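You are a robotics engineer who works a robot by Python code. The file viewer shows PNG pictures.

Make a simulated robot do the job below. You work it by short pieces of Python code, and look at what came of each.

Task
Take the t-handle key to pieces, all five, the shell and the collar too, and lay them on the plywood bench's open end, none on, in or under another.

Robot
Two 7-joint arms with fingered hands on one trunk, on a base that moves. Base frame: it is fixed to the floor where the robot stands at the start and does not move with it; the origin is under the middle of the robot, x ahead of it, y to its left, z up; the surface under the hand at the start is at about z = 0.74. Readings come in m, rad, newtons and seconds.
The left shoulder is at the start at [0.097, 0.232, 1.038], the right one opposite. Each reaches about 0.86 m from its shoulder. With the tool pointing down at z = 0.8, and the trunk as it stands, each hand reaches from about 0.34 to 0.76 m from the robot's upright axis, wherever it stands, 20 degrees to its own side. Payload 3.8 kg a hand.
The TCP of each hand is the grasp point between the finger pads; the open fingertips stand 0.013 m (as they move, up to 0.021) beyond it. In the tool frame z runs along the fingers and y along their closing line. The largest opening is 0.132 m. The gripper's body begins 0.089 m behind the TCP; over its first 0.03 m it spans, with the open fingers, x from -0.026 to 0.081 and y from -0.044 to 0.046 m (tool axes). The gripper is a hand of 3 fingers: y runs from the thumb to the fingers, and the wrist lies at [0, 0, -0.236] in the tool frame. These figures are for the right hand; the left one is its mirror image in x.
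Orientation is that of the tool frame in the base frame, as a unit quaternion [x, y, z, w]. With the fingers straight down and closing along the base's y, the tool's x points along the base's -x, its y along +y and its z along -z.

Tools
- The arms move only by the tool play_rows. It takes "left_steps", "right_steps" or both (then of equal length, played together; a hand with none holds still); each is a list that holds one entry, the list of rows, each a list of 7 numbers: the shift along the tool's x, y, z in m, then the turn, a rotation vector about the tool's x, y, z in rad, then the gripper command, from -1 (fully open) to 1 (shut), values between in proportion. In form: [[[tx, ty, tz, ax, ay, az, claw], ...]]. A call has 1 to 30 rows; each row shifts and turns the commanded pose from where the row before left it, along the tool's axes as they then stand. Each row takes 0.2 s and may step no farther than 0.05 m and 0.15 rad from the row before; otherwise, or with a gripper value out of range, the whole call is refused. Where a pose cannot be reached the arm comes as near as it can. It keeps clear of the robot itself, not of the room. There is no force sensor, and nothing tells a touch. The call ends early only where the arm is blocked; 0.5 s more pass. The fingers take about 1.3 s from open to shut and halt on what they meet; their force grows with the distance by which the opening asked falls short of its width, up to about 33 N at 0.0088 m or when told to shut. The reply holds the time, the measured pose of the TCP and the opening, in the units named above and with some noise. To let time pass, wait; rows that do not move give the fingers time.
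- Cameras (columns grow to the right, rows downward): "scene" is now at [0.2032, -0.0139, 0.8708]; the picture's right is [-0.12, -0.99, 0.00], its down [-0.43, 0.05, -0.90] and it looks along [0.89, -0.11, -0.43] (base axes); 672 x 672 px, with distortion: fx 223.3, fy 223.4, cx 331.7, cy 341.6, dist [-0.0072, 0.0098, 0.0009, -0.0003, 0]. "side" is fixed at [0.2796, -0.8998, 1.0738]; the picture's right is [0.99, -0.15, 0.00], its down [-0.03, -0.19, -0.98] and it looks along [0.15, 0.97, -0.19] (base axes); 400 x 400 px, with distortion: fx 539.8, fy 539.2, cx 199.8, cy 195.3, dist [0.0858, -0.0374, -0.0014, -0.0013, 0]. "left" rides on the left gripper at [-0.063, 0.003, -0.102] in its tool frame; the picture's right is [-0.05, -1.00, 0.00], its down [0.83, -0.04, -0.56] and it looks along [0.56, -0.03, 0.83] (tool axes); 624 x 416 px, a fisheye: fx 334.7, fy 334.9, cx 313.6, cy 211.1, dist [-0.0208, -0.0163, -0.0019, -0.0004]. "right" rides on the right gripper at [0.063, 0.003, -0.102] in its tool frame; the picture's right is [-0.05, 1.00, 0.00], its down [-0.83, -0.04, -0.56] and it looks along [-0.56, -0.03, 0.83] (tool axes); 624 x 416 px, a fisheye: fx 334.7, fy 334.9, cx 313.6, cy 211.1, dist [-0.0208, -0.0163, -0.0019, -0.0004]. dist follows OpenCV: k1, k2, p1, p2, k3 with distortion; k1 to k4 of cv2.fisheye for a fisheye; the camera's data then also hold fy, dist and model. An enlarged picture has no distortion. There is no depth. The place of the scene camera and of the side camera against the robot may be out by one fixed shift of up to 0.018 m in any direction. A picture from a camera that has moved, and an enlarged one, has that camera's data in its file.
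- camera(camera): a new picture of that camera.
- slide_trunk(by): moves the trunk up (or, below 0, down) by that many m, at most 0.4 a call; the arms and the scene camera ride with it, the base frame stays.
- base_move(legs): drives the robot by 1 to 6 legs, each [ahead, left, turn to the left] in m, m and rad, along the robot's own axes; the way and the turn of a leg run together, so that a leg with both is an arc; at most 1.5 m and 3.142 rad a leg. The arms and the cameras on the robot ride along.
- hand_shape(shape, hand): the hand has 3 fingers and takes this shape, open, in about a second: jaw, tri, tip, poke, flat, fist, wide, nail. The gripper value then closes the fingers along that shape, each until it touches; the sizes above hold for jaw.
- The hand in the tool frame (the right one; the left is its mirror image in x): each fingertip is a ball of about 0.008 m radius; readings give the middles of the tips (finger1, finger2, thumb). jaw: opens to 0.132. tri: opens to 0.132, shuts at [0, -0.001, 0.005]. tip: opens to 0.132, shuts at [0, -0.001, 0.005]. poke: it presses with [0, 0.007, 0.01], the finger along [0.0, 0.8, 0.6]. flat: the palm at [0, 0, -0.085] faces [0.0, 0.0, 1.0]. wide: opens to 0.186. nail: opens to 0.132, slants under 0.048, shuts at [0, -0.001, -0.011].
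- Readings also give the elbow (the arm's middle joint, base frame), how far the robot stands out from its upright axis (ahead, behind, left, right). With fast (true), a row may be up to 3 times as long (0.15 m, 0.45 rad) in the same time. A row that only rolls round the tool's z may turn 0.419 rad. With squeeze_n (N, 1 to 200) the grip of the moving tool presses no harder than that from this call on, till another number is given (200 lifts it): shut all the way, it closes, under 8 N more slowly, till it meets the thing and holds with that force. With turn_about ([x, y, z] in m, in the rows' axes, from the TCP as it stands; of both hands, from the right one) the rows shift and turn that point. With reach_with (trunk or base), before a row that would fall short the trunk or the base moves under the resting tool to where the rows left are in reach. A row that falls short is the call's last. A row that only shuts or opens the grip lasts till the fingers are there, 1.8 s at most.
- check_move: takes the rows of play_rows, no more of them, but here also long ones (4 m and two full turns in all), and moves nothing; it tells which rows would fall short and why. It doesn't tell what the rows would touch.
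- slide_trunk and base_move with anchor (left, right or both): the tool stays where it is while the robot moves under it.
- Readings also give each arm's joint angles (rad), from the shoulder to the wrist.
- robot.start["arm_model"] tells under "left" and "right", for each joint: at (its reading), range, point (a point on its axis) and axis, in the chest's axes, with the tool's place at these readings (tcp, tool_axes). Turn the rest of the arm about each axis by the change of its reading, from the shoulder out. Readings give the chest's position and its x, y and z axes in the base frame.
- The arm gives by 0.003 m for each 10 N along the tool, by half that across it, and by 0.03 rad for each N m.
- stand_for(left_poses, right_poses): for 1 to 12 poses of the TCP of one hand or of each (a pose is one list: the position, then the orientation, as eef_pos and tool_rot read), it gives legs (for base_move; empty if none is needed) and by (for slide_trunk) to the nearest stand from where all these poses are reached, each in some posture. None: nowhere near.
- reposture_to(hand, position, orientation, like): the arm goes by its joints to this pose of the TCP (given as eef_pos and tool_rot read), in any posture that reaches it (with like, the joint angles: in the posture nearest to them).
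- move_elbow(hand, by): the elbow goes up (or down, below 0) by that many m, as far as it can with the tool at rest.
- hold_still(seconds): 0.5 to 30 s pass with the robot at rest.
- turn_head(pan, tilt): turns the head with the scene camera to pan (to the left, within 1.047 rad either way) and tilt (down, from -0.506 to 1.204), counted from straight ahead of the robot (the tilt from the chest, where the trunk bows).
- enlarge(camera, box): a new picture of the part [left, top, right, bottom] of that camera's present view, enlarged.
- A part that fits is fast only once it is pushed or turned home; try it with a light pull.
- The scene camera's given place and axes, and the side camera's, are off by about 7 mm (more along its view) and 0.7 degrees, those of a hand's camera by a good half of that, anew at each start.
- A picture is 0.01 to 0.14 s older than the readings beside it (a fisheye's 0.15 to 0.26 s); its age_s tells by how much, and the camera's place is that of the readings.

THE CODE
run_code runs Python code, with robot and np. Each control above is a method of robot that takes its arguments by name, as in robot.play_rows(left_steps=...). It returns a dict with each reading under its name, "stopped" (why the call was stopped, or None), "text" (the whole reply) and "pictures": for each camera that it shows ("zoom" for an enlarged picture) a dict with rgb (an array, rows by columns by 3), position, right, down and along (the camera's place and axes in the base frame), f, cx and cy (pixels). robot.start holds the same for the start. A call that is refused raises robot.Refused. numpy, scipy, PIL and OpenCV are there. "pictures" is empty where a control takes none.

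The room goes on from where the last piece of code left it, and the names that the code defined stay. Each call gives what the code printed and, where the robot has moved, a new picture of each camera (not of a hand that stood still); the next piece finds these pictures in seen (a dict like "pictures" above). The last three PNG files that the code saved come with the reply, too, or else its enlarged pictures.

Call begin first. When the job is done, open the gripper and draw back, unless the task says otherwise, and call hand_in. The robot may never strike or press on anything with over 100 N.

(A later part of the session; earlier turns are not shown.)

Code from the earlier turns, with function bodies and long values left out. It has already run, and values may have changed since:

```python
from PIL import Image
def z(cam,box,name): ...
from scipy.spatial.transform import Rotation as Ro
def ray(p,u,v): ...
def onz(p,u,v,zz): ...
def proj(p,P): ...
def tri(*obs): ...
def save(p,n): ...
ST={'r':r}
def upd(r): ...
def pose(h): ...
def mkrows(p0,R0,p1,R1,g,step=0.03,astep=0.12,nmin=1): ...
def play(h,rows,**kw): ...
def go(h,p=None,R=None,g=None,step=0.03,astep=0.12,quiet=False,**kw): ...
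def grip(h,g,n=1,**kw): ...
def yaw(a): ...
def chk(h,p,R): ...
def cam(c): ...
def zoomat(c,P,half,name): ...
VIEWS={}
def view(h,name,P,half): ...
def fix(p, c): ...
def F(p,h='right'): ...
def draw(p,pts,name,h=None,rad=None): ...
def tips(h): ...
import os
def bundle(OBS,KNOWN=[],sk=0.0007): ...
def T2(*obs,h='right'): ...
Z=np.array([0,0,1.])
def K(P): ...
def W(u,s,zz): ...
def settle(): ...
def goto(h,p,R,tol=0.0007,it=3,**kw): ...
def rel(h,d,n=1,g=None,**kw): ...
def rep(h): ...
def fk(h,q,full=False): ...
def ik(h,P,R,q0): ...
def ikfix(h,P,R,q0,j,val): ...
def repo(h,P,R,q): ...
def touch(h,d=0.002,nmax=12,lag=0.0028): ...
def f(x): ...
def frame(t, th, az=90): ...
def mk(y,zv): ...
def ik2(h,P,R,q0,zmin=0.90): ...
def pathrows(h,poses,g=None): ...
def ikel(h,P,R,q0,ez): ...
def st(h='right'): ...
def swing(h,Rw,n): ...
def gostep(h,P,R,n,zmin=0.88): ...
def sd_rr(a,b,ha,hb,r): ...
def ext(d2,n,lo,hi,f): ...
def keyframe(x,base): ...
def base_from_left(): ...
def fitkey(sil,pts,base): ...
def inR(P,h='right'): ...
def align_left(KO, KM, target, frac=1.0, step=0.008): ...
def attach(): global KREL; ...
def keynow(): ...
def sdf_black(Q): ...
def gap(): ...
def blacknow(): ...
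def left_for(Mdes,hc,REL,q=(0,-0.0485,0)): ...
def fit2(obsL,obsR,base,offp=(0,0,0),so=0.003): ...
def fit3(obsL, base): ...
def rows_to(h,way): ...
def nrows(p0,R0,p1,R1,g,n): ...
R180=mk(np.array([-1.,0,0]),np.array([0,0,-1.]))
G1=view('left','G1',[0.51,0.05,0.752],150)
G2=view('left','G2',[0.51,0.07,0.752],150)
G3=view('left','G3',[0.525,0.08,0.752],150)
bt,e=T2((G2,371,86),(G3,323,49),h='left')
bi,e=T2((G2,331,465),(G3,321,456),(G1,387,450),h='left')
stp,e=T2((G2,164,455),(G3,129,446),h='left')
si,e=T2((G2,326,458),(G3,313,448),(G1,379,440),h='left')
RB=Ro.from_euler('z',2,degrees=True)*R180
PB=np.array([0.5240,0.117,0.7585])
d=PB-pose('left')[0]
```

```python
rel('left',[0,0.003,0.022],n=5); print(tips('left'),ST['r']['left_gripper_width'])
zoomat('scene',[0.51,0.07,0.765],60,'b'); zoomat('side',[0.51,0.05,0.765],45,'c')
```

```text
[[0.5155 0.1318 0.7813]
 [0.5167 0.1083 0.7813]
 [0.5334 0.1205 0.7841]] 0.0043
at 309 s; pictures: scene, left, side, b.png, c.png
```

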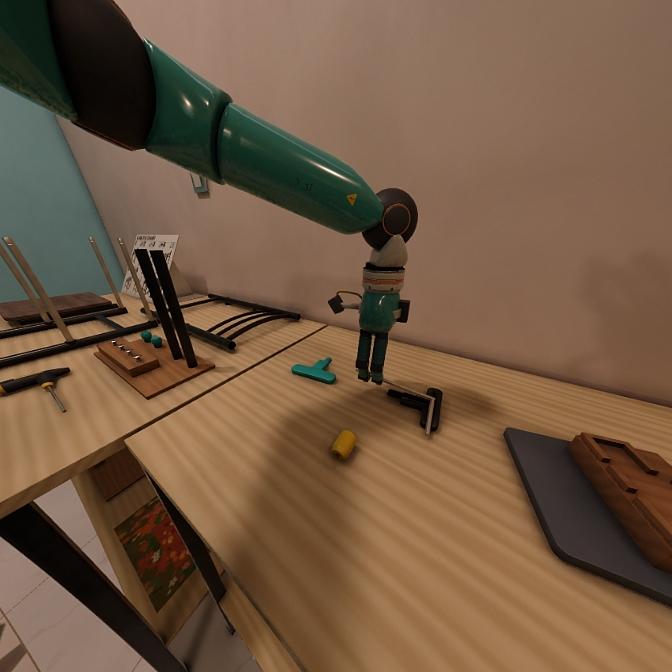

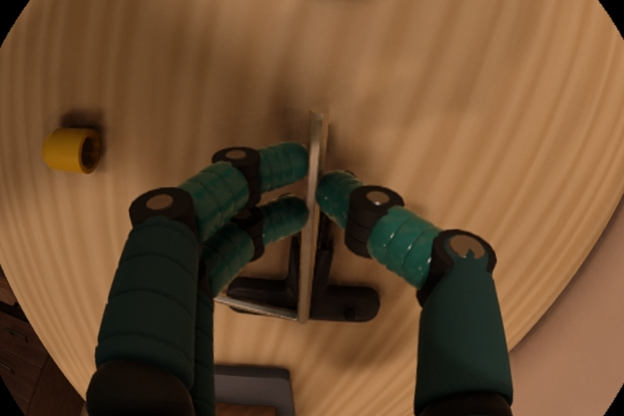

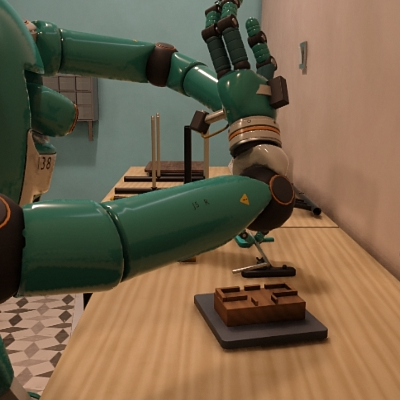

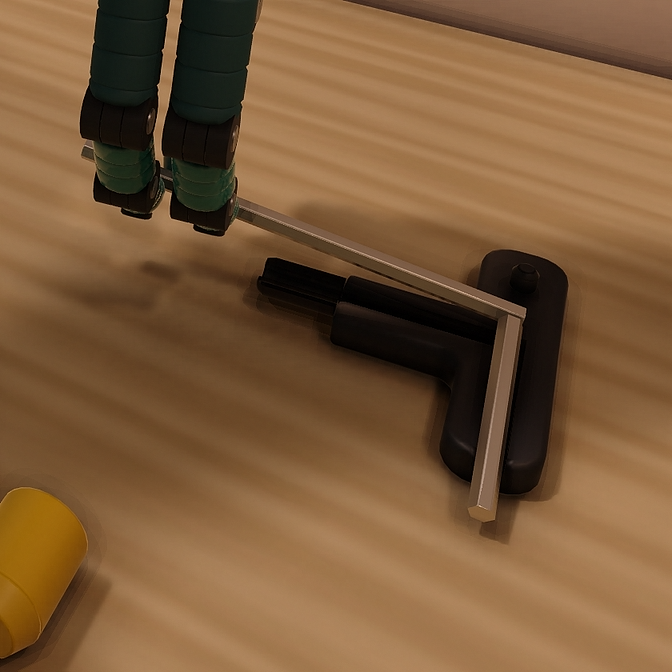

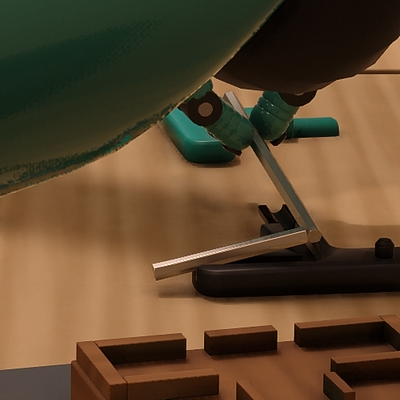

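```python
pL,RLn=pose('left')
P1=pL+[0,0.004,0.085]; P2=np.array([0.445,0.295,0.87])
rl=nrows(pL,RLn,P1,RLn,1.0,5)
play('left',rl,squeeze_n=25); print(ST['r']['left_gripper_width'],ST['r']['left_fingertips'])
zoomat('scene',[0.51,0.07,0.80],90,'b'); zoomat('side',[0.51,0.05,0.79],60,'c'); zoomat('left',[0.525,0.03,0.76],100,'a')
```

```text
0.0003 [[-0.0124, 0.0015, 0.003], [0.0126, 0.0022, 0.0038], [-0.0008, 0.0, 0.0007]]
at 310 s; pictures: scene, left, side, b.png, c.png, a.png
```

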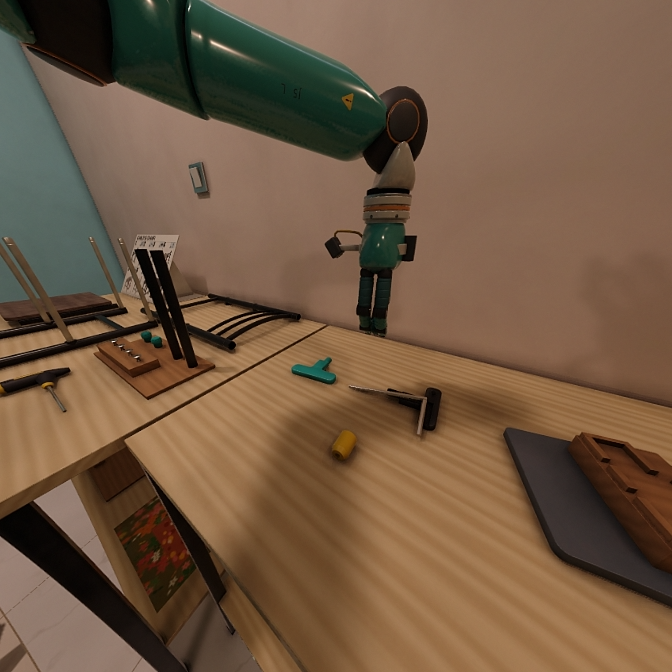

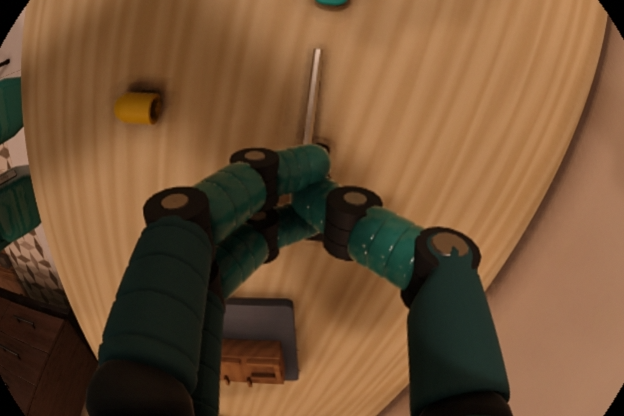

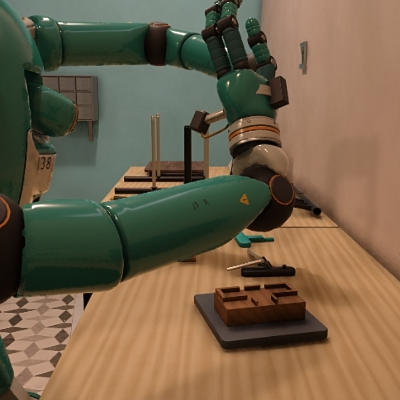

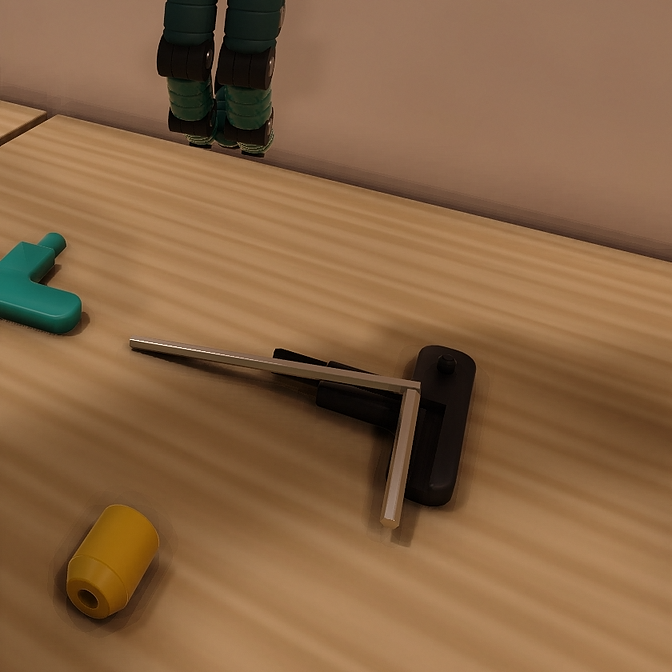

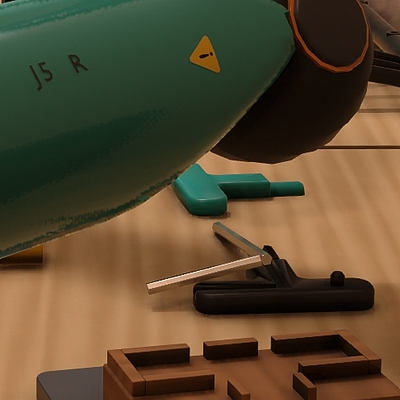

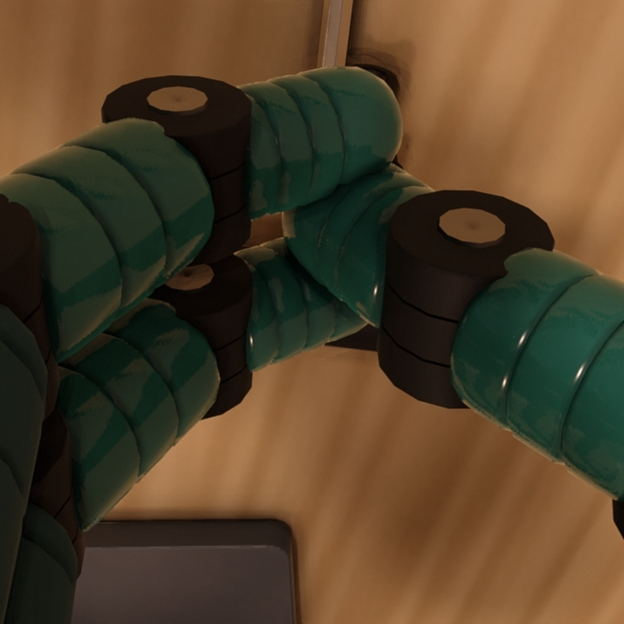

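```python
go('left',[0.53,0.10,0.82],R180,g=-0.7); settle()
H1=view('left','H1',[0.51,0.07,0.752],150)
go('left',[0.48,0.10,0.82],R180)
H2=view('left','H2',[0.51,0.07,0.752],150)
zoomat('scene',[0.51,0.05,0.755],45,'b')
```

```text
left at [0.5288 0.1003 0.8216] err [-0.0012  0.0003  0.0016] aerr 0.0111 w 0.1011
left at [0.4825 0.0996 0.8178] err [ 0.0025 -0.0004 -0.0022] aerr 0.0057 w 0.1114
at 313 s; pictures: scene, left, side, H1.png, H2.png, b.png
```

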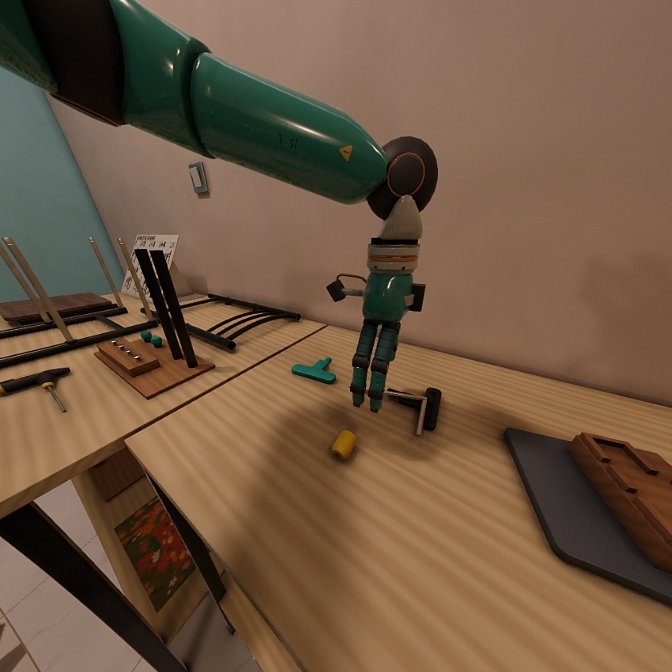

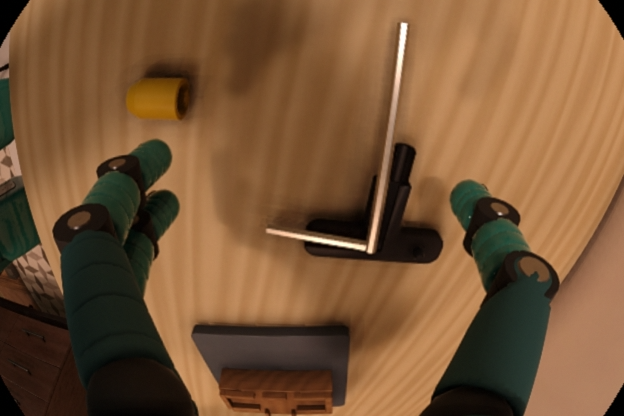

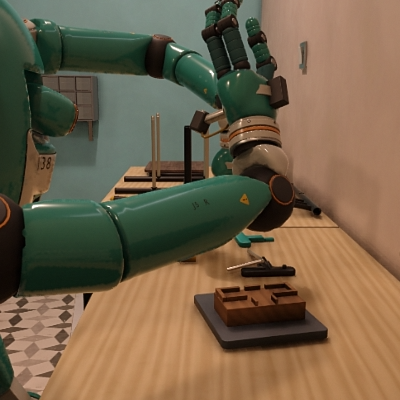

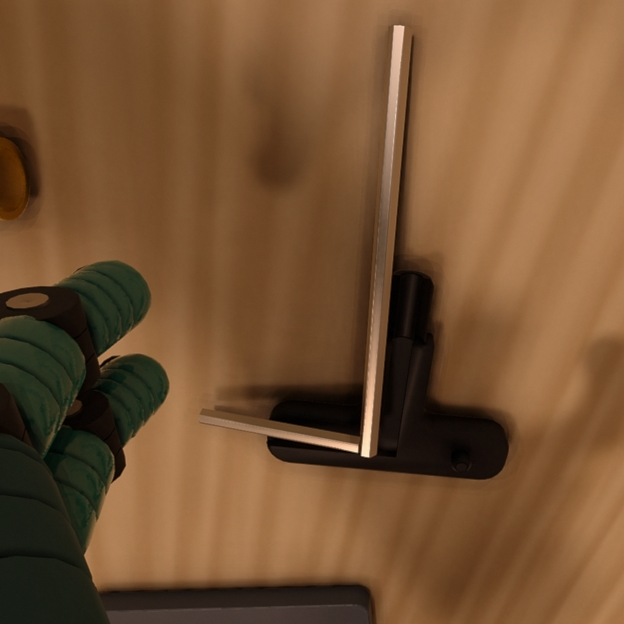

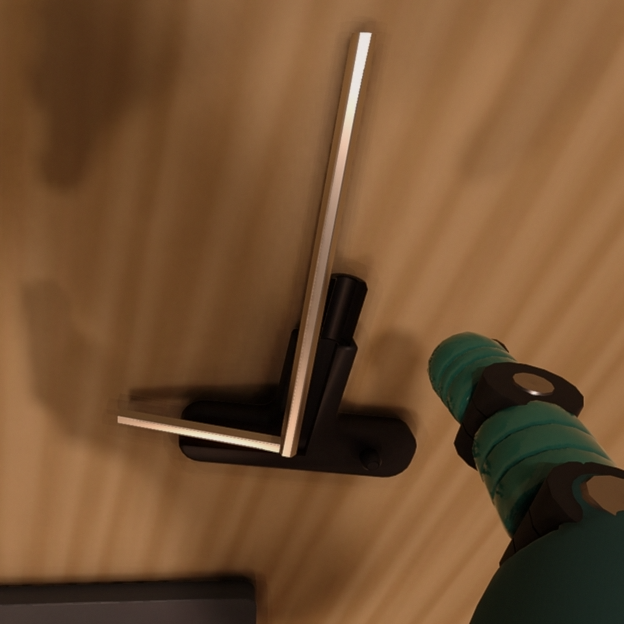

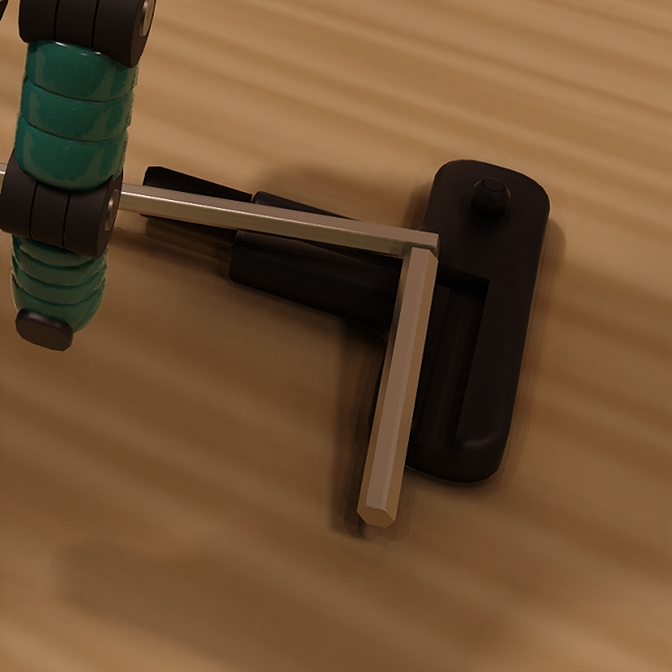

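```python
Lt,e=T2((H1,400,27),(H2,362,34),h='left'); print('long tip',Lt,e)
Lc,e=T2((H1,368,455),(H2,288,454),h='left'); print('corner',Lc,e)
Ls,e=T2((H1,201,415),(H2,119,415),h='left'); print('short tip',Ls,e)
Pg,e=T2((H1,462,464),(H2,371,463),h='left'); print('peg',Pg,e)
go('left',[0.52,0.0,0.79],R180,g=-1); settle()
zoomat('left',Lc,26,'a'); zoomat('left',Pg,26,'b'); zoomat('scene',Lc,14,'c')
```

```text
long tip [0.5247 0.1645 0.7395] [0.0003, 0.0003]
corner [0.5207 0.0279 0.7651] [0.0002, 0.0002]
short tip [0.4536 0.0317 0.75  ] [0.0002, 0.0002]
peg [0.5592 0.0159 0.7541] [0.0005, 0.0005]
left at [ 0.5188 -0.002   0.792 ] err [-0.0012 -0.002   0.002 ] aerr 0.002 w 0.1314
at 315 s; pictures: scene, left, side, a.png, b.png, c.png
```

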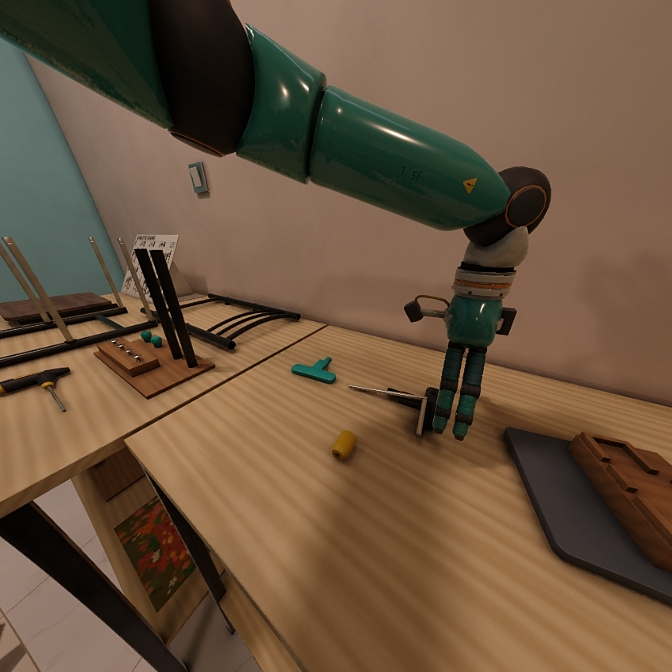

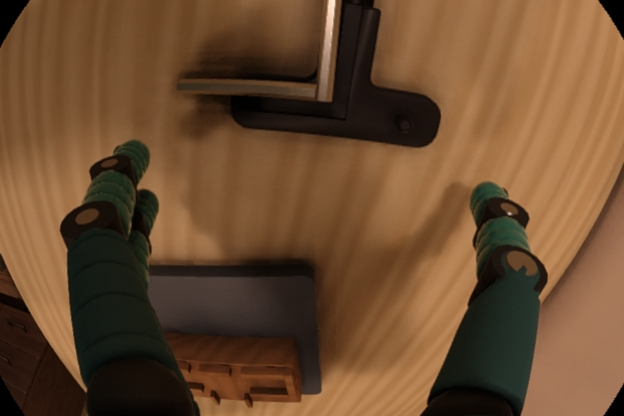

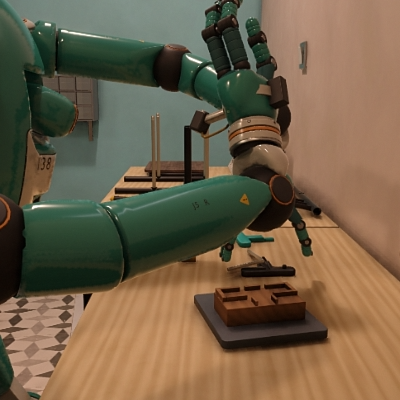

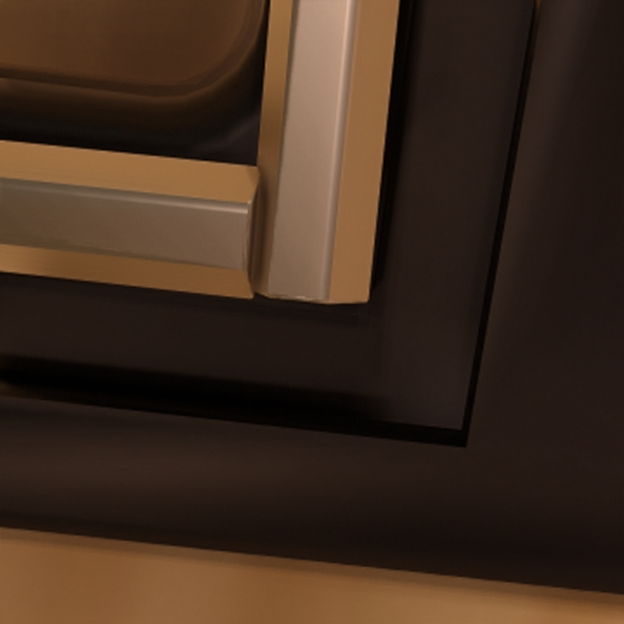

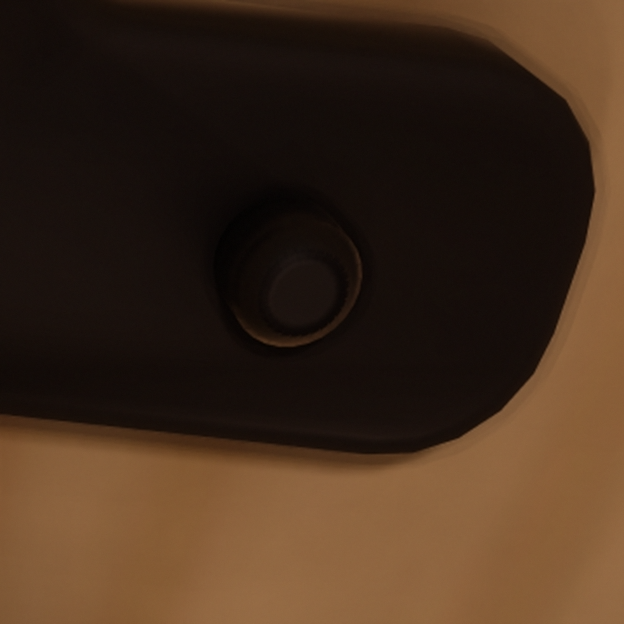

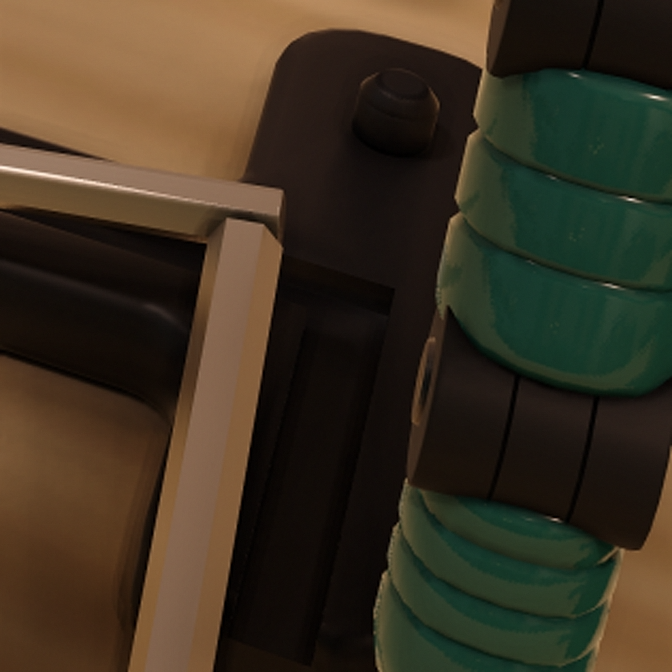

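```python
go('left',[0.52,0.05,0.86],R180)
Rv=mk(np.array([0,1.,0]),np.array([0,0,-1.]))*Ro.from_euler('y',35,degrees=True)
print(Rv.as_matrix(), Rv.apply([-0.063,0,-0.102]))
chk('left',[0.445,0.12,0.80],Rv)
go('left',[0.45,0.12,0.86],Rv); go('left',[0.44,0.12,0.795],Rv); settle(); st('left')
zoomat('left',[0.395,0.122,0.753],32,'a'); zoomat('scene',[0.385,0.12,0.755],25,'b')
print(sorted(os.listdir('.')))
```

```text
left at [0.5198 0.0511 0.861 ] err [-0.0002  0.0011  0.001 ] aerr 0.004 w 0.1314
[[-0.8192  0.     -0.5736]
 [ 0.      1.      0.    ]
 [ 0.5736  0.     -0.8192]] [0.1101 0.     0.0474]
every row is in reach
left fingertips at the last pose, as now bent (base frame): [[0.451, 0.194, 0.788], [0.431, 0.194, 0.802], [0.442, 0.045, 0.796]]
left at [0.4501 0.1209 0.8592] err [ 0.0001  0.0009 -0.0008] aerr 0.0067 w 0.1314
left at [0.4391 0.1214 0.7962] err [-0.0009  0.0014  0.0012] aerr 0.0032 w 0.1314
left [1.52, 0.632, -1.379, 1.143, -1.251, 1.71, -0.761] el [0.3591, 0.3148, 1.0738] tcp [0.439  0.1214 0.7964] wr [0.5738 0.1212 0.9897]
['.link', '.mark', '.new', '.shown', 'B.png', 'B2.png', 'C.png', 'D.png', 'D2.png', 'G1.png', 'G2.png', 'G3.png', 'G4.png', 'H1.png', 'H2.png', 'L1.png', 'L2.png', 'L3.png', 'M1.png', 'M2.png', 'M3.png', 'N1.png', 'N2.png', 'N3.png', 'N4.png', 'N5.png', 'R3.png', 'a.png', 'b.png', 'c.png', 'now.json', 'pics', 'printed.txt', 'shapes.png', 'tips.png']
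at 321 s; pictures: scene, left, side, a.png, b.png
```

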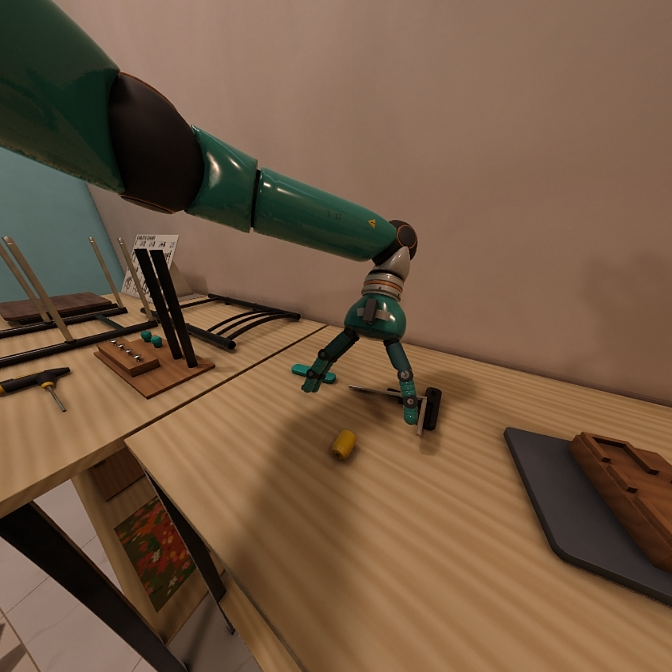

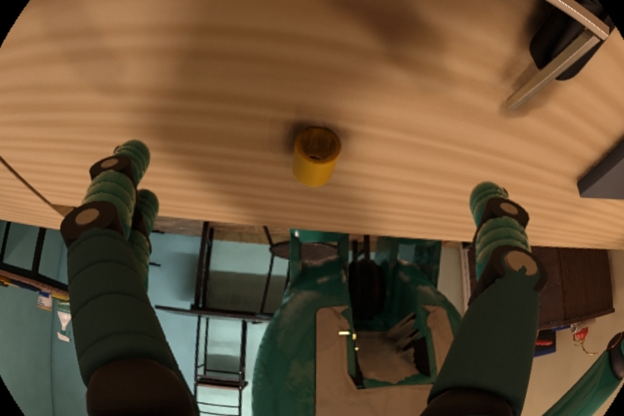

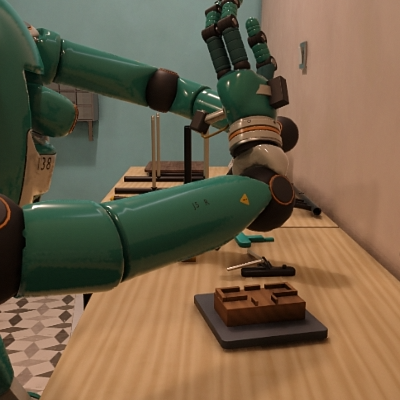

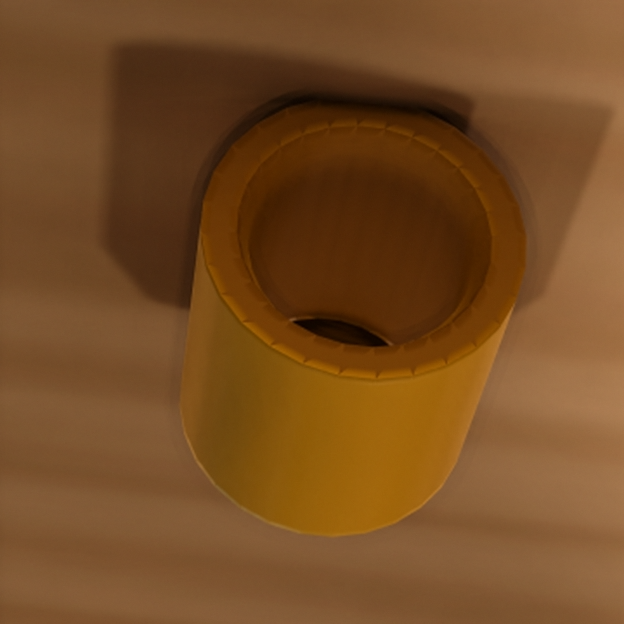

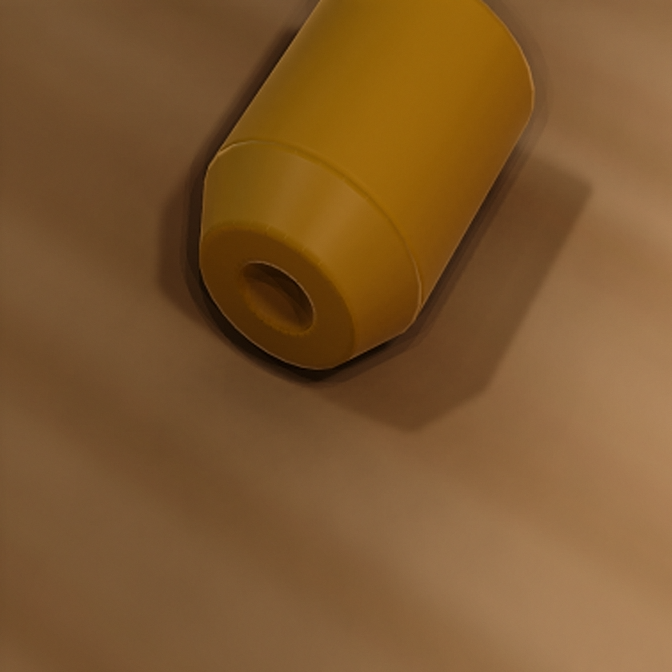

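```python
def bright(im,box,name,gam=0.55,sc=3):
    a=np.array(im)[box[1]:box[3],box[0]:box[2]].astype(float)
    lo,hi=np.percentile(a,0.5),np.percentile(a,97); a=np.clip((a-lo)/(hi-lo),0,1)**gam
    Image.fromarray((a*255).astype(np.uint8)).resize((a.shape[1]*sc,a.shape[0]*sc),Image.BICUBIC).save(name+'.png')
bright(VIEWS['N3']['zoom']['rgb'],(310,250,550,430),'a')
go('left',[0.47,0.10,0.86],Rv)
go('left',[0.56,0.03,0.84],R180)
Rv2=R180*Ro.from_euler('y',25,degrees=True)
go('left',[0.56,0.03,0.795],Rv2); settle()
p=zoomat('left',Pg,26,'x'); os.remove('x.png'); bright(p['rgb'],(130,130,500,500),'b',sc=2)
p=zoomat('side',Pg,33,'x'); os.remove('x.png'); bright(p['rgb'],(100,100,300,300),'c',sc=3)
```

```text
left at [0.4709 0.0995 0.859 ] err [ 0.0009 -0.0005 -0.001 ] aerr 0.0047 w 0.1314
left at [0.5604 0.0279 0.8405] err [ 0.0004 -0.0021  0.0005] aerr 0.0035 w 0.1314
left at [0.5598 0.0282 0.7954] err [-0.0002 -0.0018  0.0004] aerr 0.006 w 0.1314
at 327 s; pictures: scene, left, side, a.png, b.png, c.png
```

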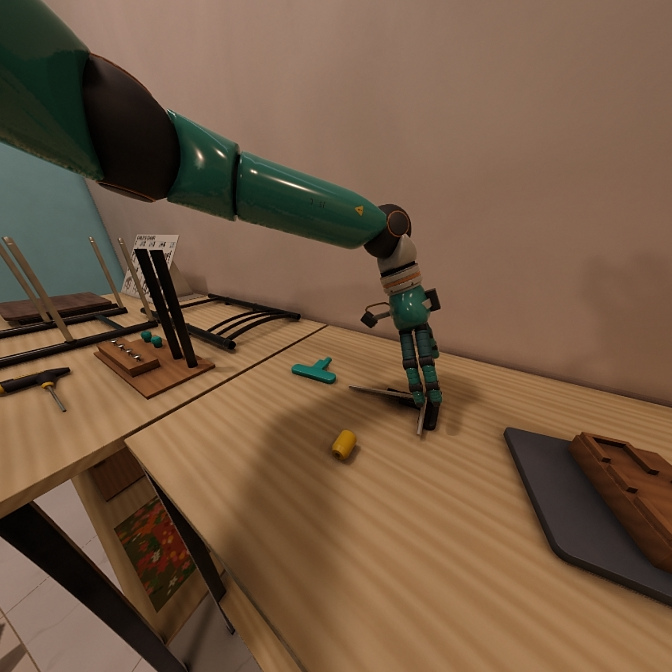

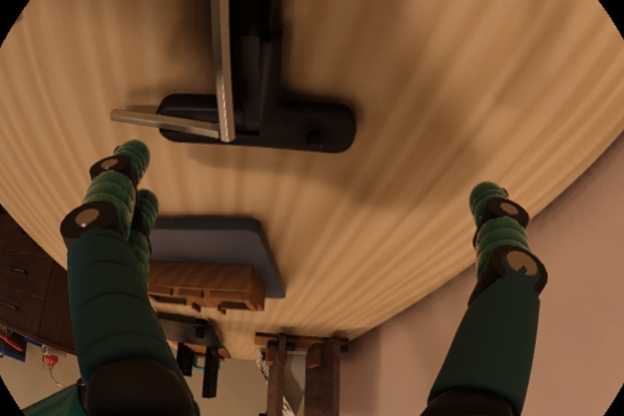

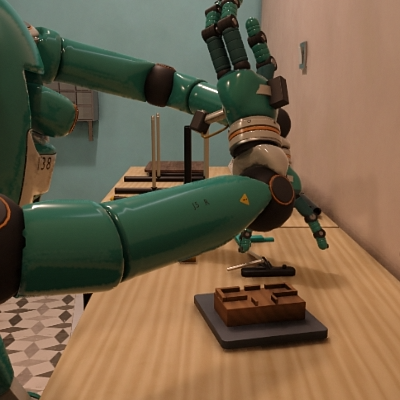

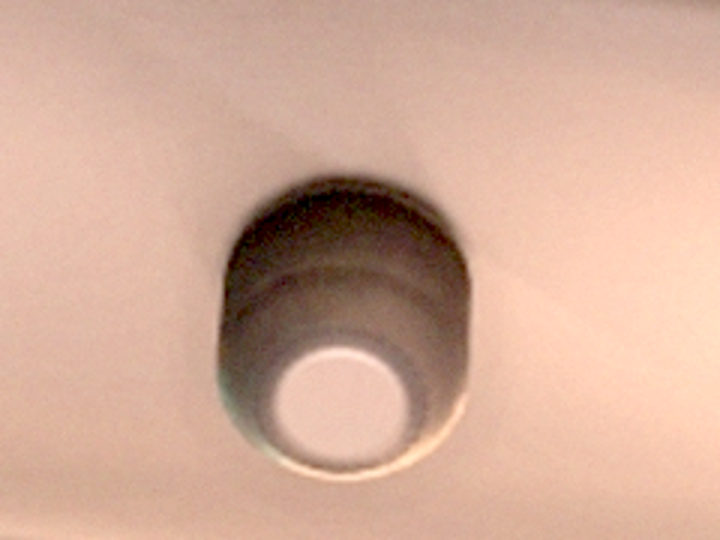

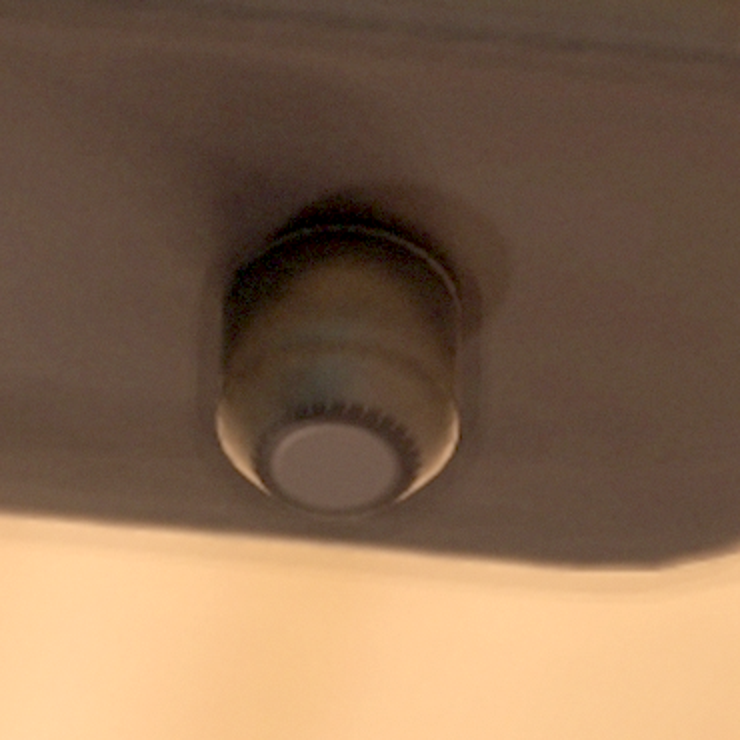

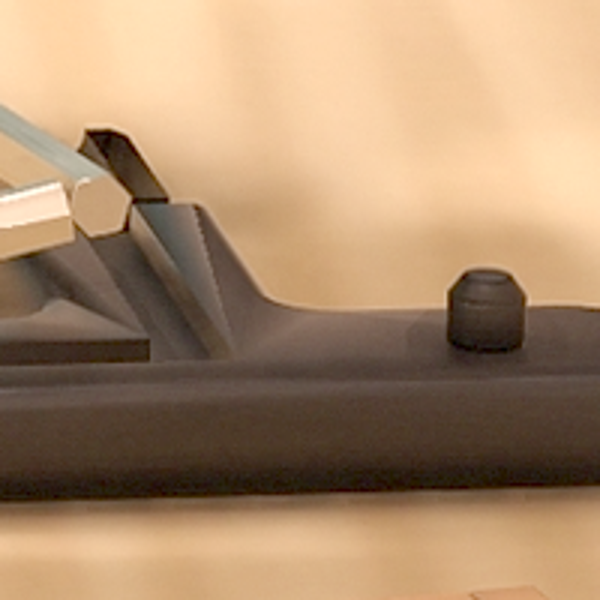

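```python
go('left',[0.52,0.05,0.90],R180)
go('left',[0.47,-0.03,0.90],R180); settle()
p=z('left',[110,130,510,410],'a')
z('scene',[105,215,205,315],'b')
z('scene',[470,370,672,572],'c')
```

```text
left at [0.518  0.0546 0.8976] err [-0.002   0.0046 -0.0024] aerr 0.0066 w 0.1314
left at [ 0.4681 -0.0336  0.9003] err [-0.0019 -0.0036  0.0003] aerr 0.0063 w 0.1314
at 330 s; pictures: scene, left, side, a.png, b.png, c.png
```

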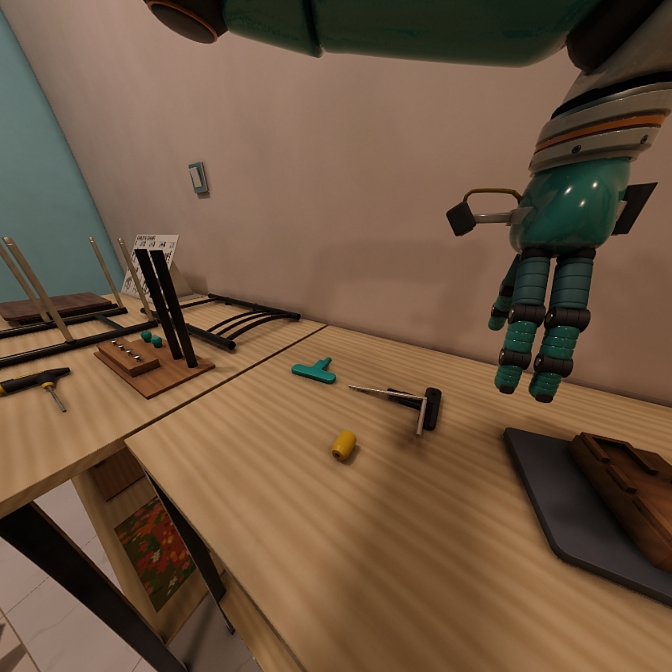

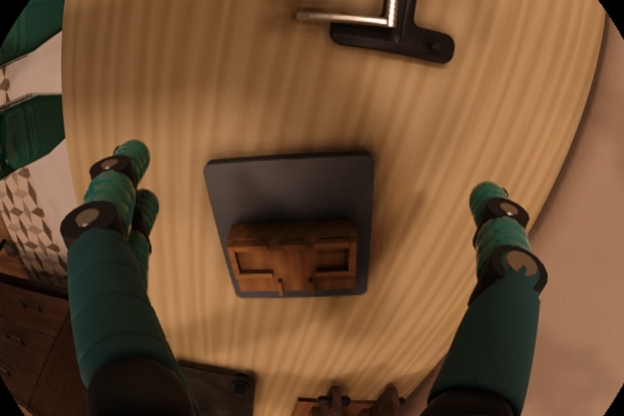

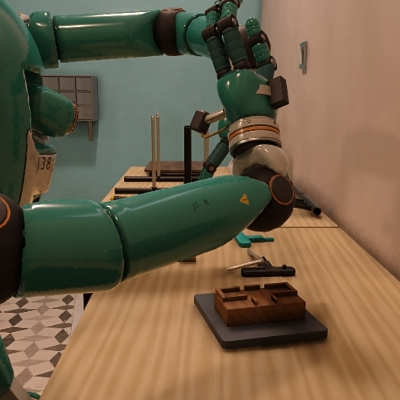

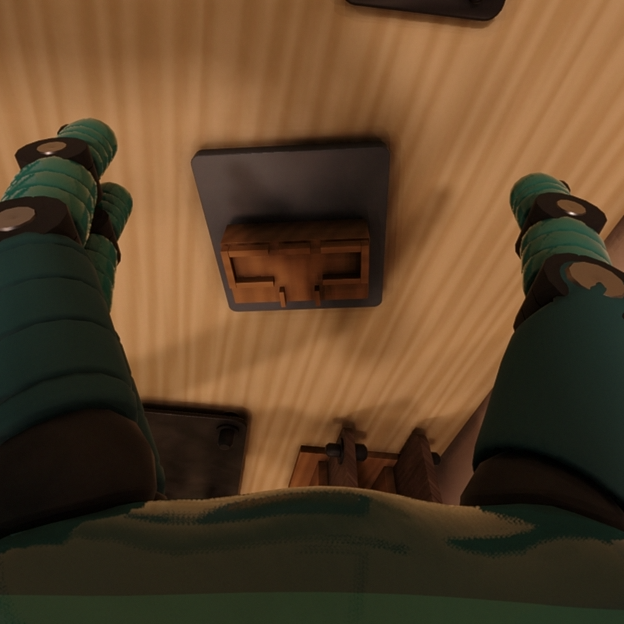

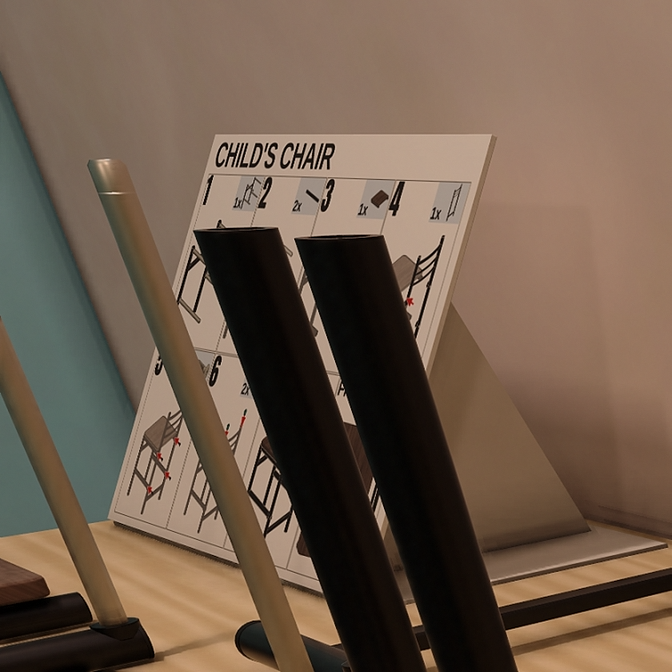

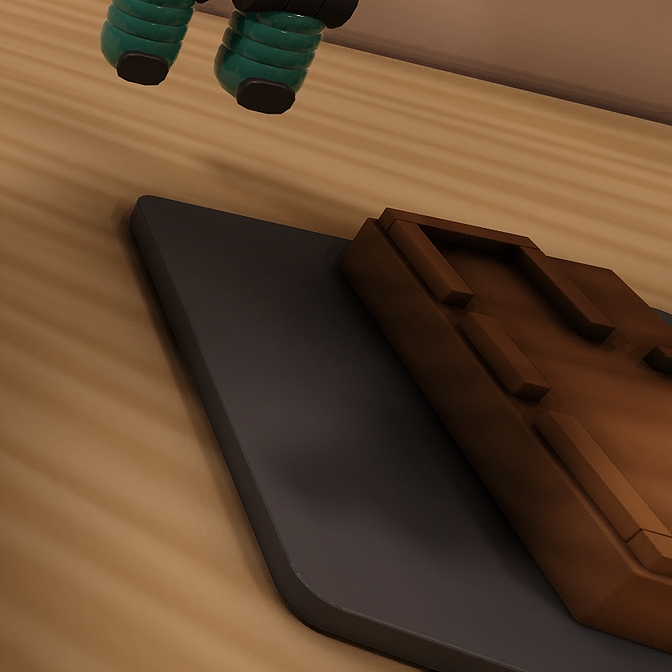

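```python
R90=mk(np.array([0,1.,0]),np.array([0,0,-1.]))
go('left',[0.50,0.15,0.90],R90)
go('left',[0.53,0.25,0.80],R90,g=-0.8); settle()
J1=view('left','J1',[0.545,0.25,0.75],160)
```

```text
left at [0.5021 0.1528 0.9022] err [0.0021 0.0028 0.0022] aerr 0.0108 w 0.1314
left at [0.5292 0.2497 0.7995] err [-0.0008 -0.0003 -0.0005] aerr 0.0108 w 0.117
at 335 s; pictures: scene, left, side, J1.png
```

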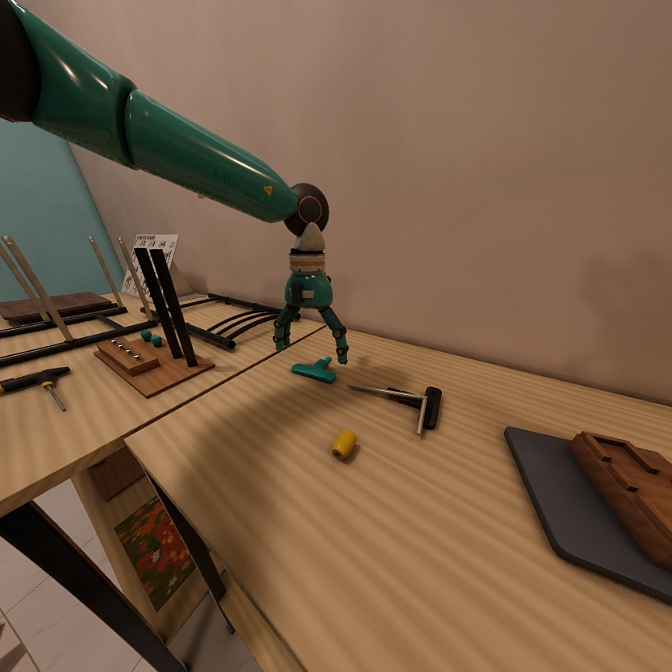

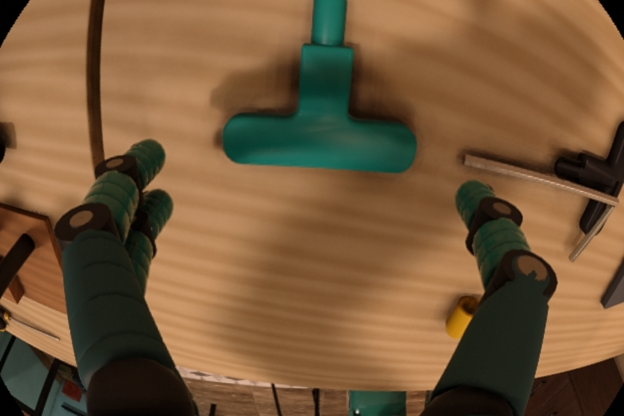

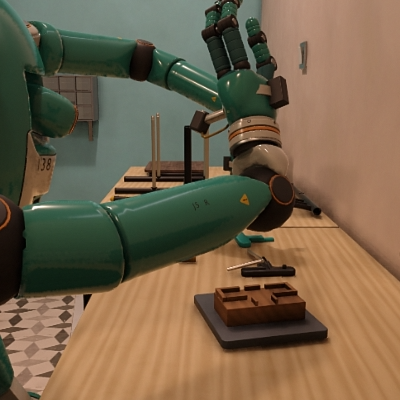

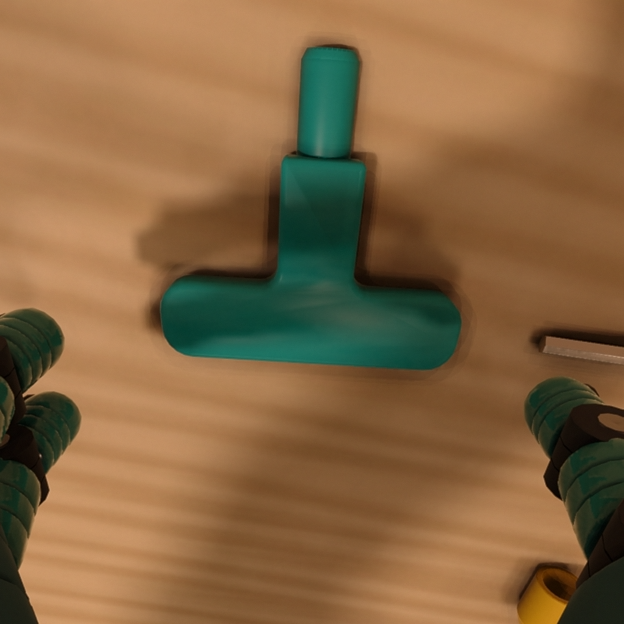

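```python
e1=onz(F(J1,'left'),161,312,0.746); e2=onz(F(J1,'left'),461,325,0.746); print(e1,e2,np.linalg.norm(e1-e2))
bk=[onz(F(J1,'left'),u,v,0.750) for u,v in ((200,357),(420,369))]; print(bk)
uT=bk[0]-bk[1]; uT/=np.linalg.norm(uT); sT=np.cross(uT,Z)
cT=(e1+e2)/2; cT=cT+sT*(((bk[0]-cT)@sT)+0.013); print(uT,cT)
RTT=mk(uT,-Z)
go('left',[cT[0],cT[1],0.766],RTT,step=0.01); settle()
d=np.array([cT[0],cT[1],0.757])-pose('left')[0]; d[:2]*=0.6; rel('left',d,n=2)
zz,e=touch('left',0.0015,5,0.0018); rel('left',[0,0,max(e,0)])
grip('left',-0.62); grip('left',1.0,squeeze_n=12); settle(); print(tips('left'))
rel('left',[0,0,0.02],n=4); pa=cam('left'); upd(robot.hold_still(seconds=3)); print(ST['r']['left_gripper_width'],ST['r']['left_fingertips'])
save(pa,'a'); zoomat('scene',[0.55,0.25,0.77],45,'b')
```

```text
[0.5285 0.2987 0.746 ] [0.5304 0.1972 0.746 ] 0.10158090992839315
[array([0.5146, 0.2857, 0.75  ]), array([0.5149, 0.2089, 0.75  ])]
[-0.0047  1.      0.    ] [0.5277 0.2479 0.746 ]
left at [0.5289 0.2467 0.7659] err [ 0.0012 -0.0012 -0.0001] aerr 0.0064 w 0.117
[(np.float64(0.7548), np.float64(0.0012)), (np.float64(0.7537), np.float64(0.0016)), (np.float64(0.7535), np.float64(0.0029))]
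left width 0.1051 tips [[-0.0118, 0.0591, 0.0059], [0.0124, 0.0594, 0.0055], [0.0002, -0.0598, 0.0045]]
left width 0.0965 tips [[-0.0122, 0.0568, 0.0052], [0.0124, 0.0561, 0.005], [-0.0007, -0.0556, 0.0056]]
[[0.5392 0.3037 0.748 ]
 [0.5146 0.3029 0.7482]
 [0.5266 0.1907 0.7493]]
0.0955 [[-0.0122, 0.0568, 0.0052], [0.0124, 0.0561, 0.005], [0.0008, -0.0562, 0.0045]]
at 346 s; pictures: scene, left, side, a.png, b.png
```

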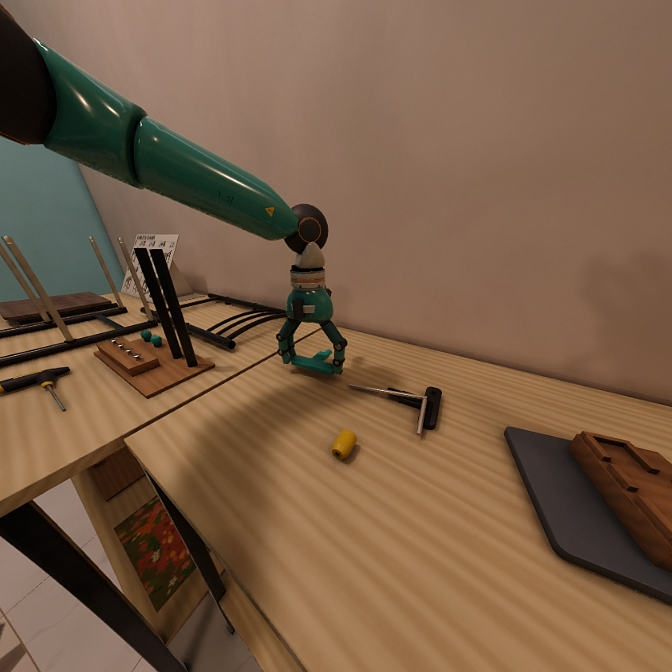

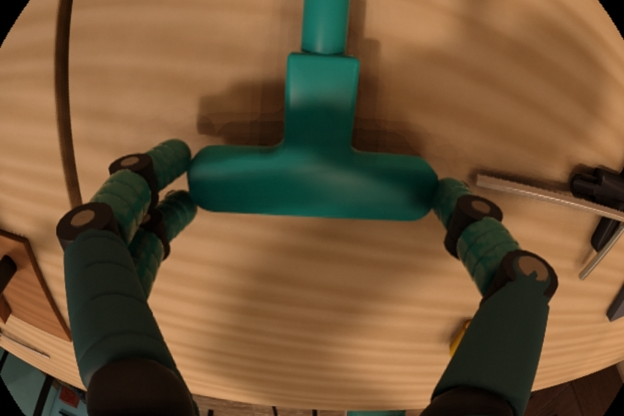

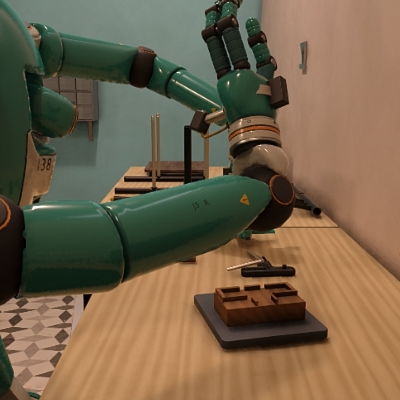

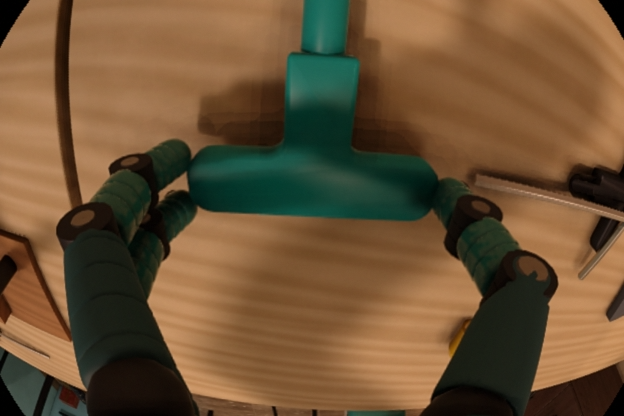

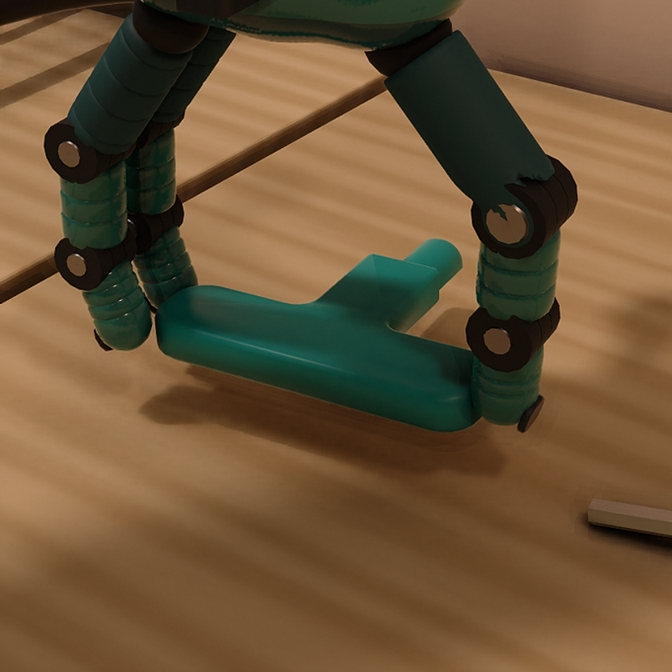

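```python
zv=np.array([-0.3,-0.6,-0.74]); zv/=np.linalg.norm(zv)
Rs=Ro.align_vectors([zv],[-Z])[0]*RTT
Ps=np.array([0.40,0.08,1.13])
go('left',[0.50,0.22,0.95],RTT,step=0.025)
chk('left',Ps,Rs)
go('left',Ps,Rs,step=0.025,astep=0.08); st('left'); print(ST['r']['left_gripper_width'])
upd(robot.turn_head(pan=0.3,tilt=0.0))
p=zoomat('scene',Ps+Rs.apply([-0.025,0,0.01]),70,'a'); bright(p['rgb'],(0,0,672,672),'b',gam=0.6,sc=1)
```

```text
left at [0.4987 0.2217 0.9502] err [-0.0013  0.0017  0.0002] aerr 0.0021 w 0.0955
every row is in reach
left fingertips at the last pose, as now bent (base frame): [[0.404, 0.119, 1.089], [0.381, 0.121, 1.096], [0.405, 0.031, 1.16]]
left at [0.4015 0.0783 1.1293] err [ 0.0015 -0.0017 -0.0007] aerr 0.0054 w 0.0955
left [1.841, 1.236, -1.108, 1.772, -0.681, 1.395, -0.555] el [0.2923, 0.4478, 1.2348] tcp [0.4015 0.0783 1.1293] wr [0.4727 0.2201 1.304 ]
0.0955
at 352 s; pictures: scene, left, side, a.png, b.png
```

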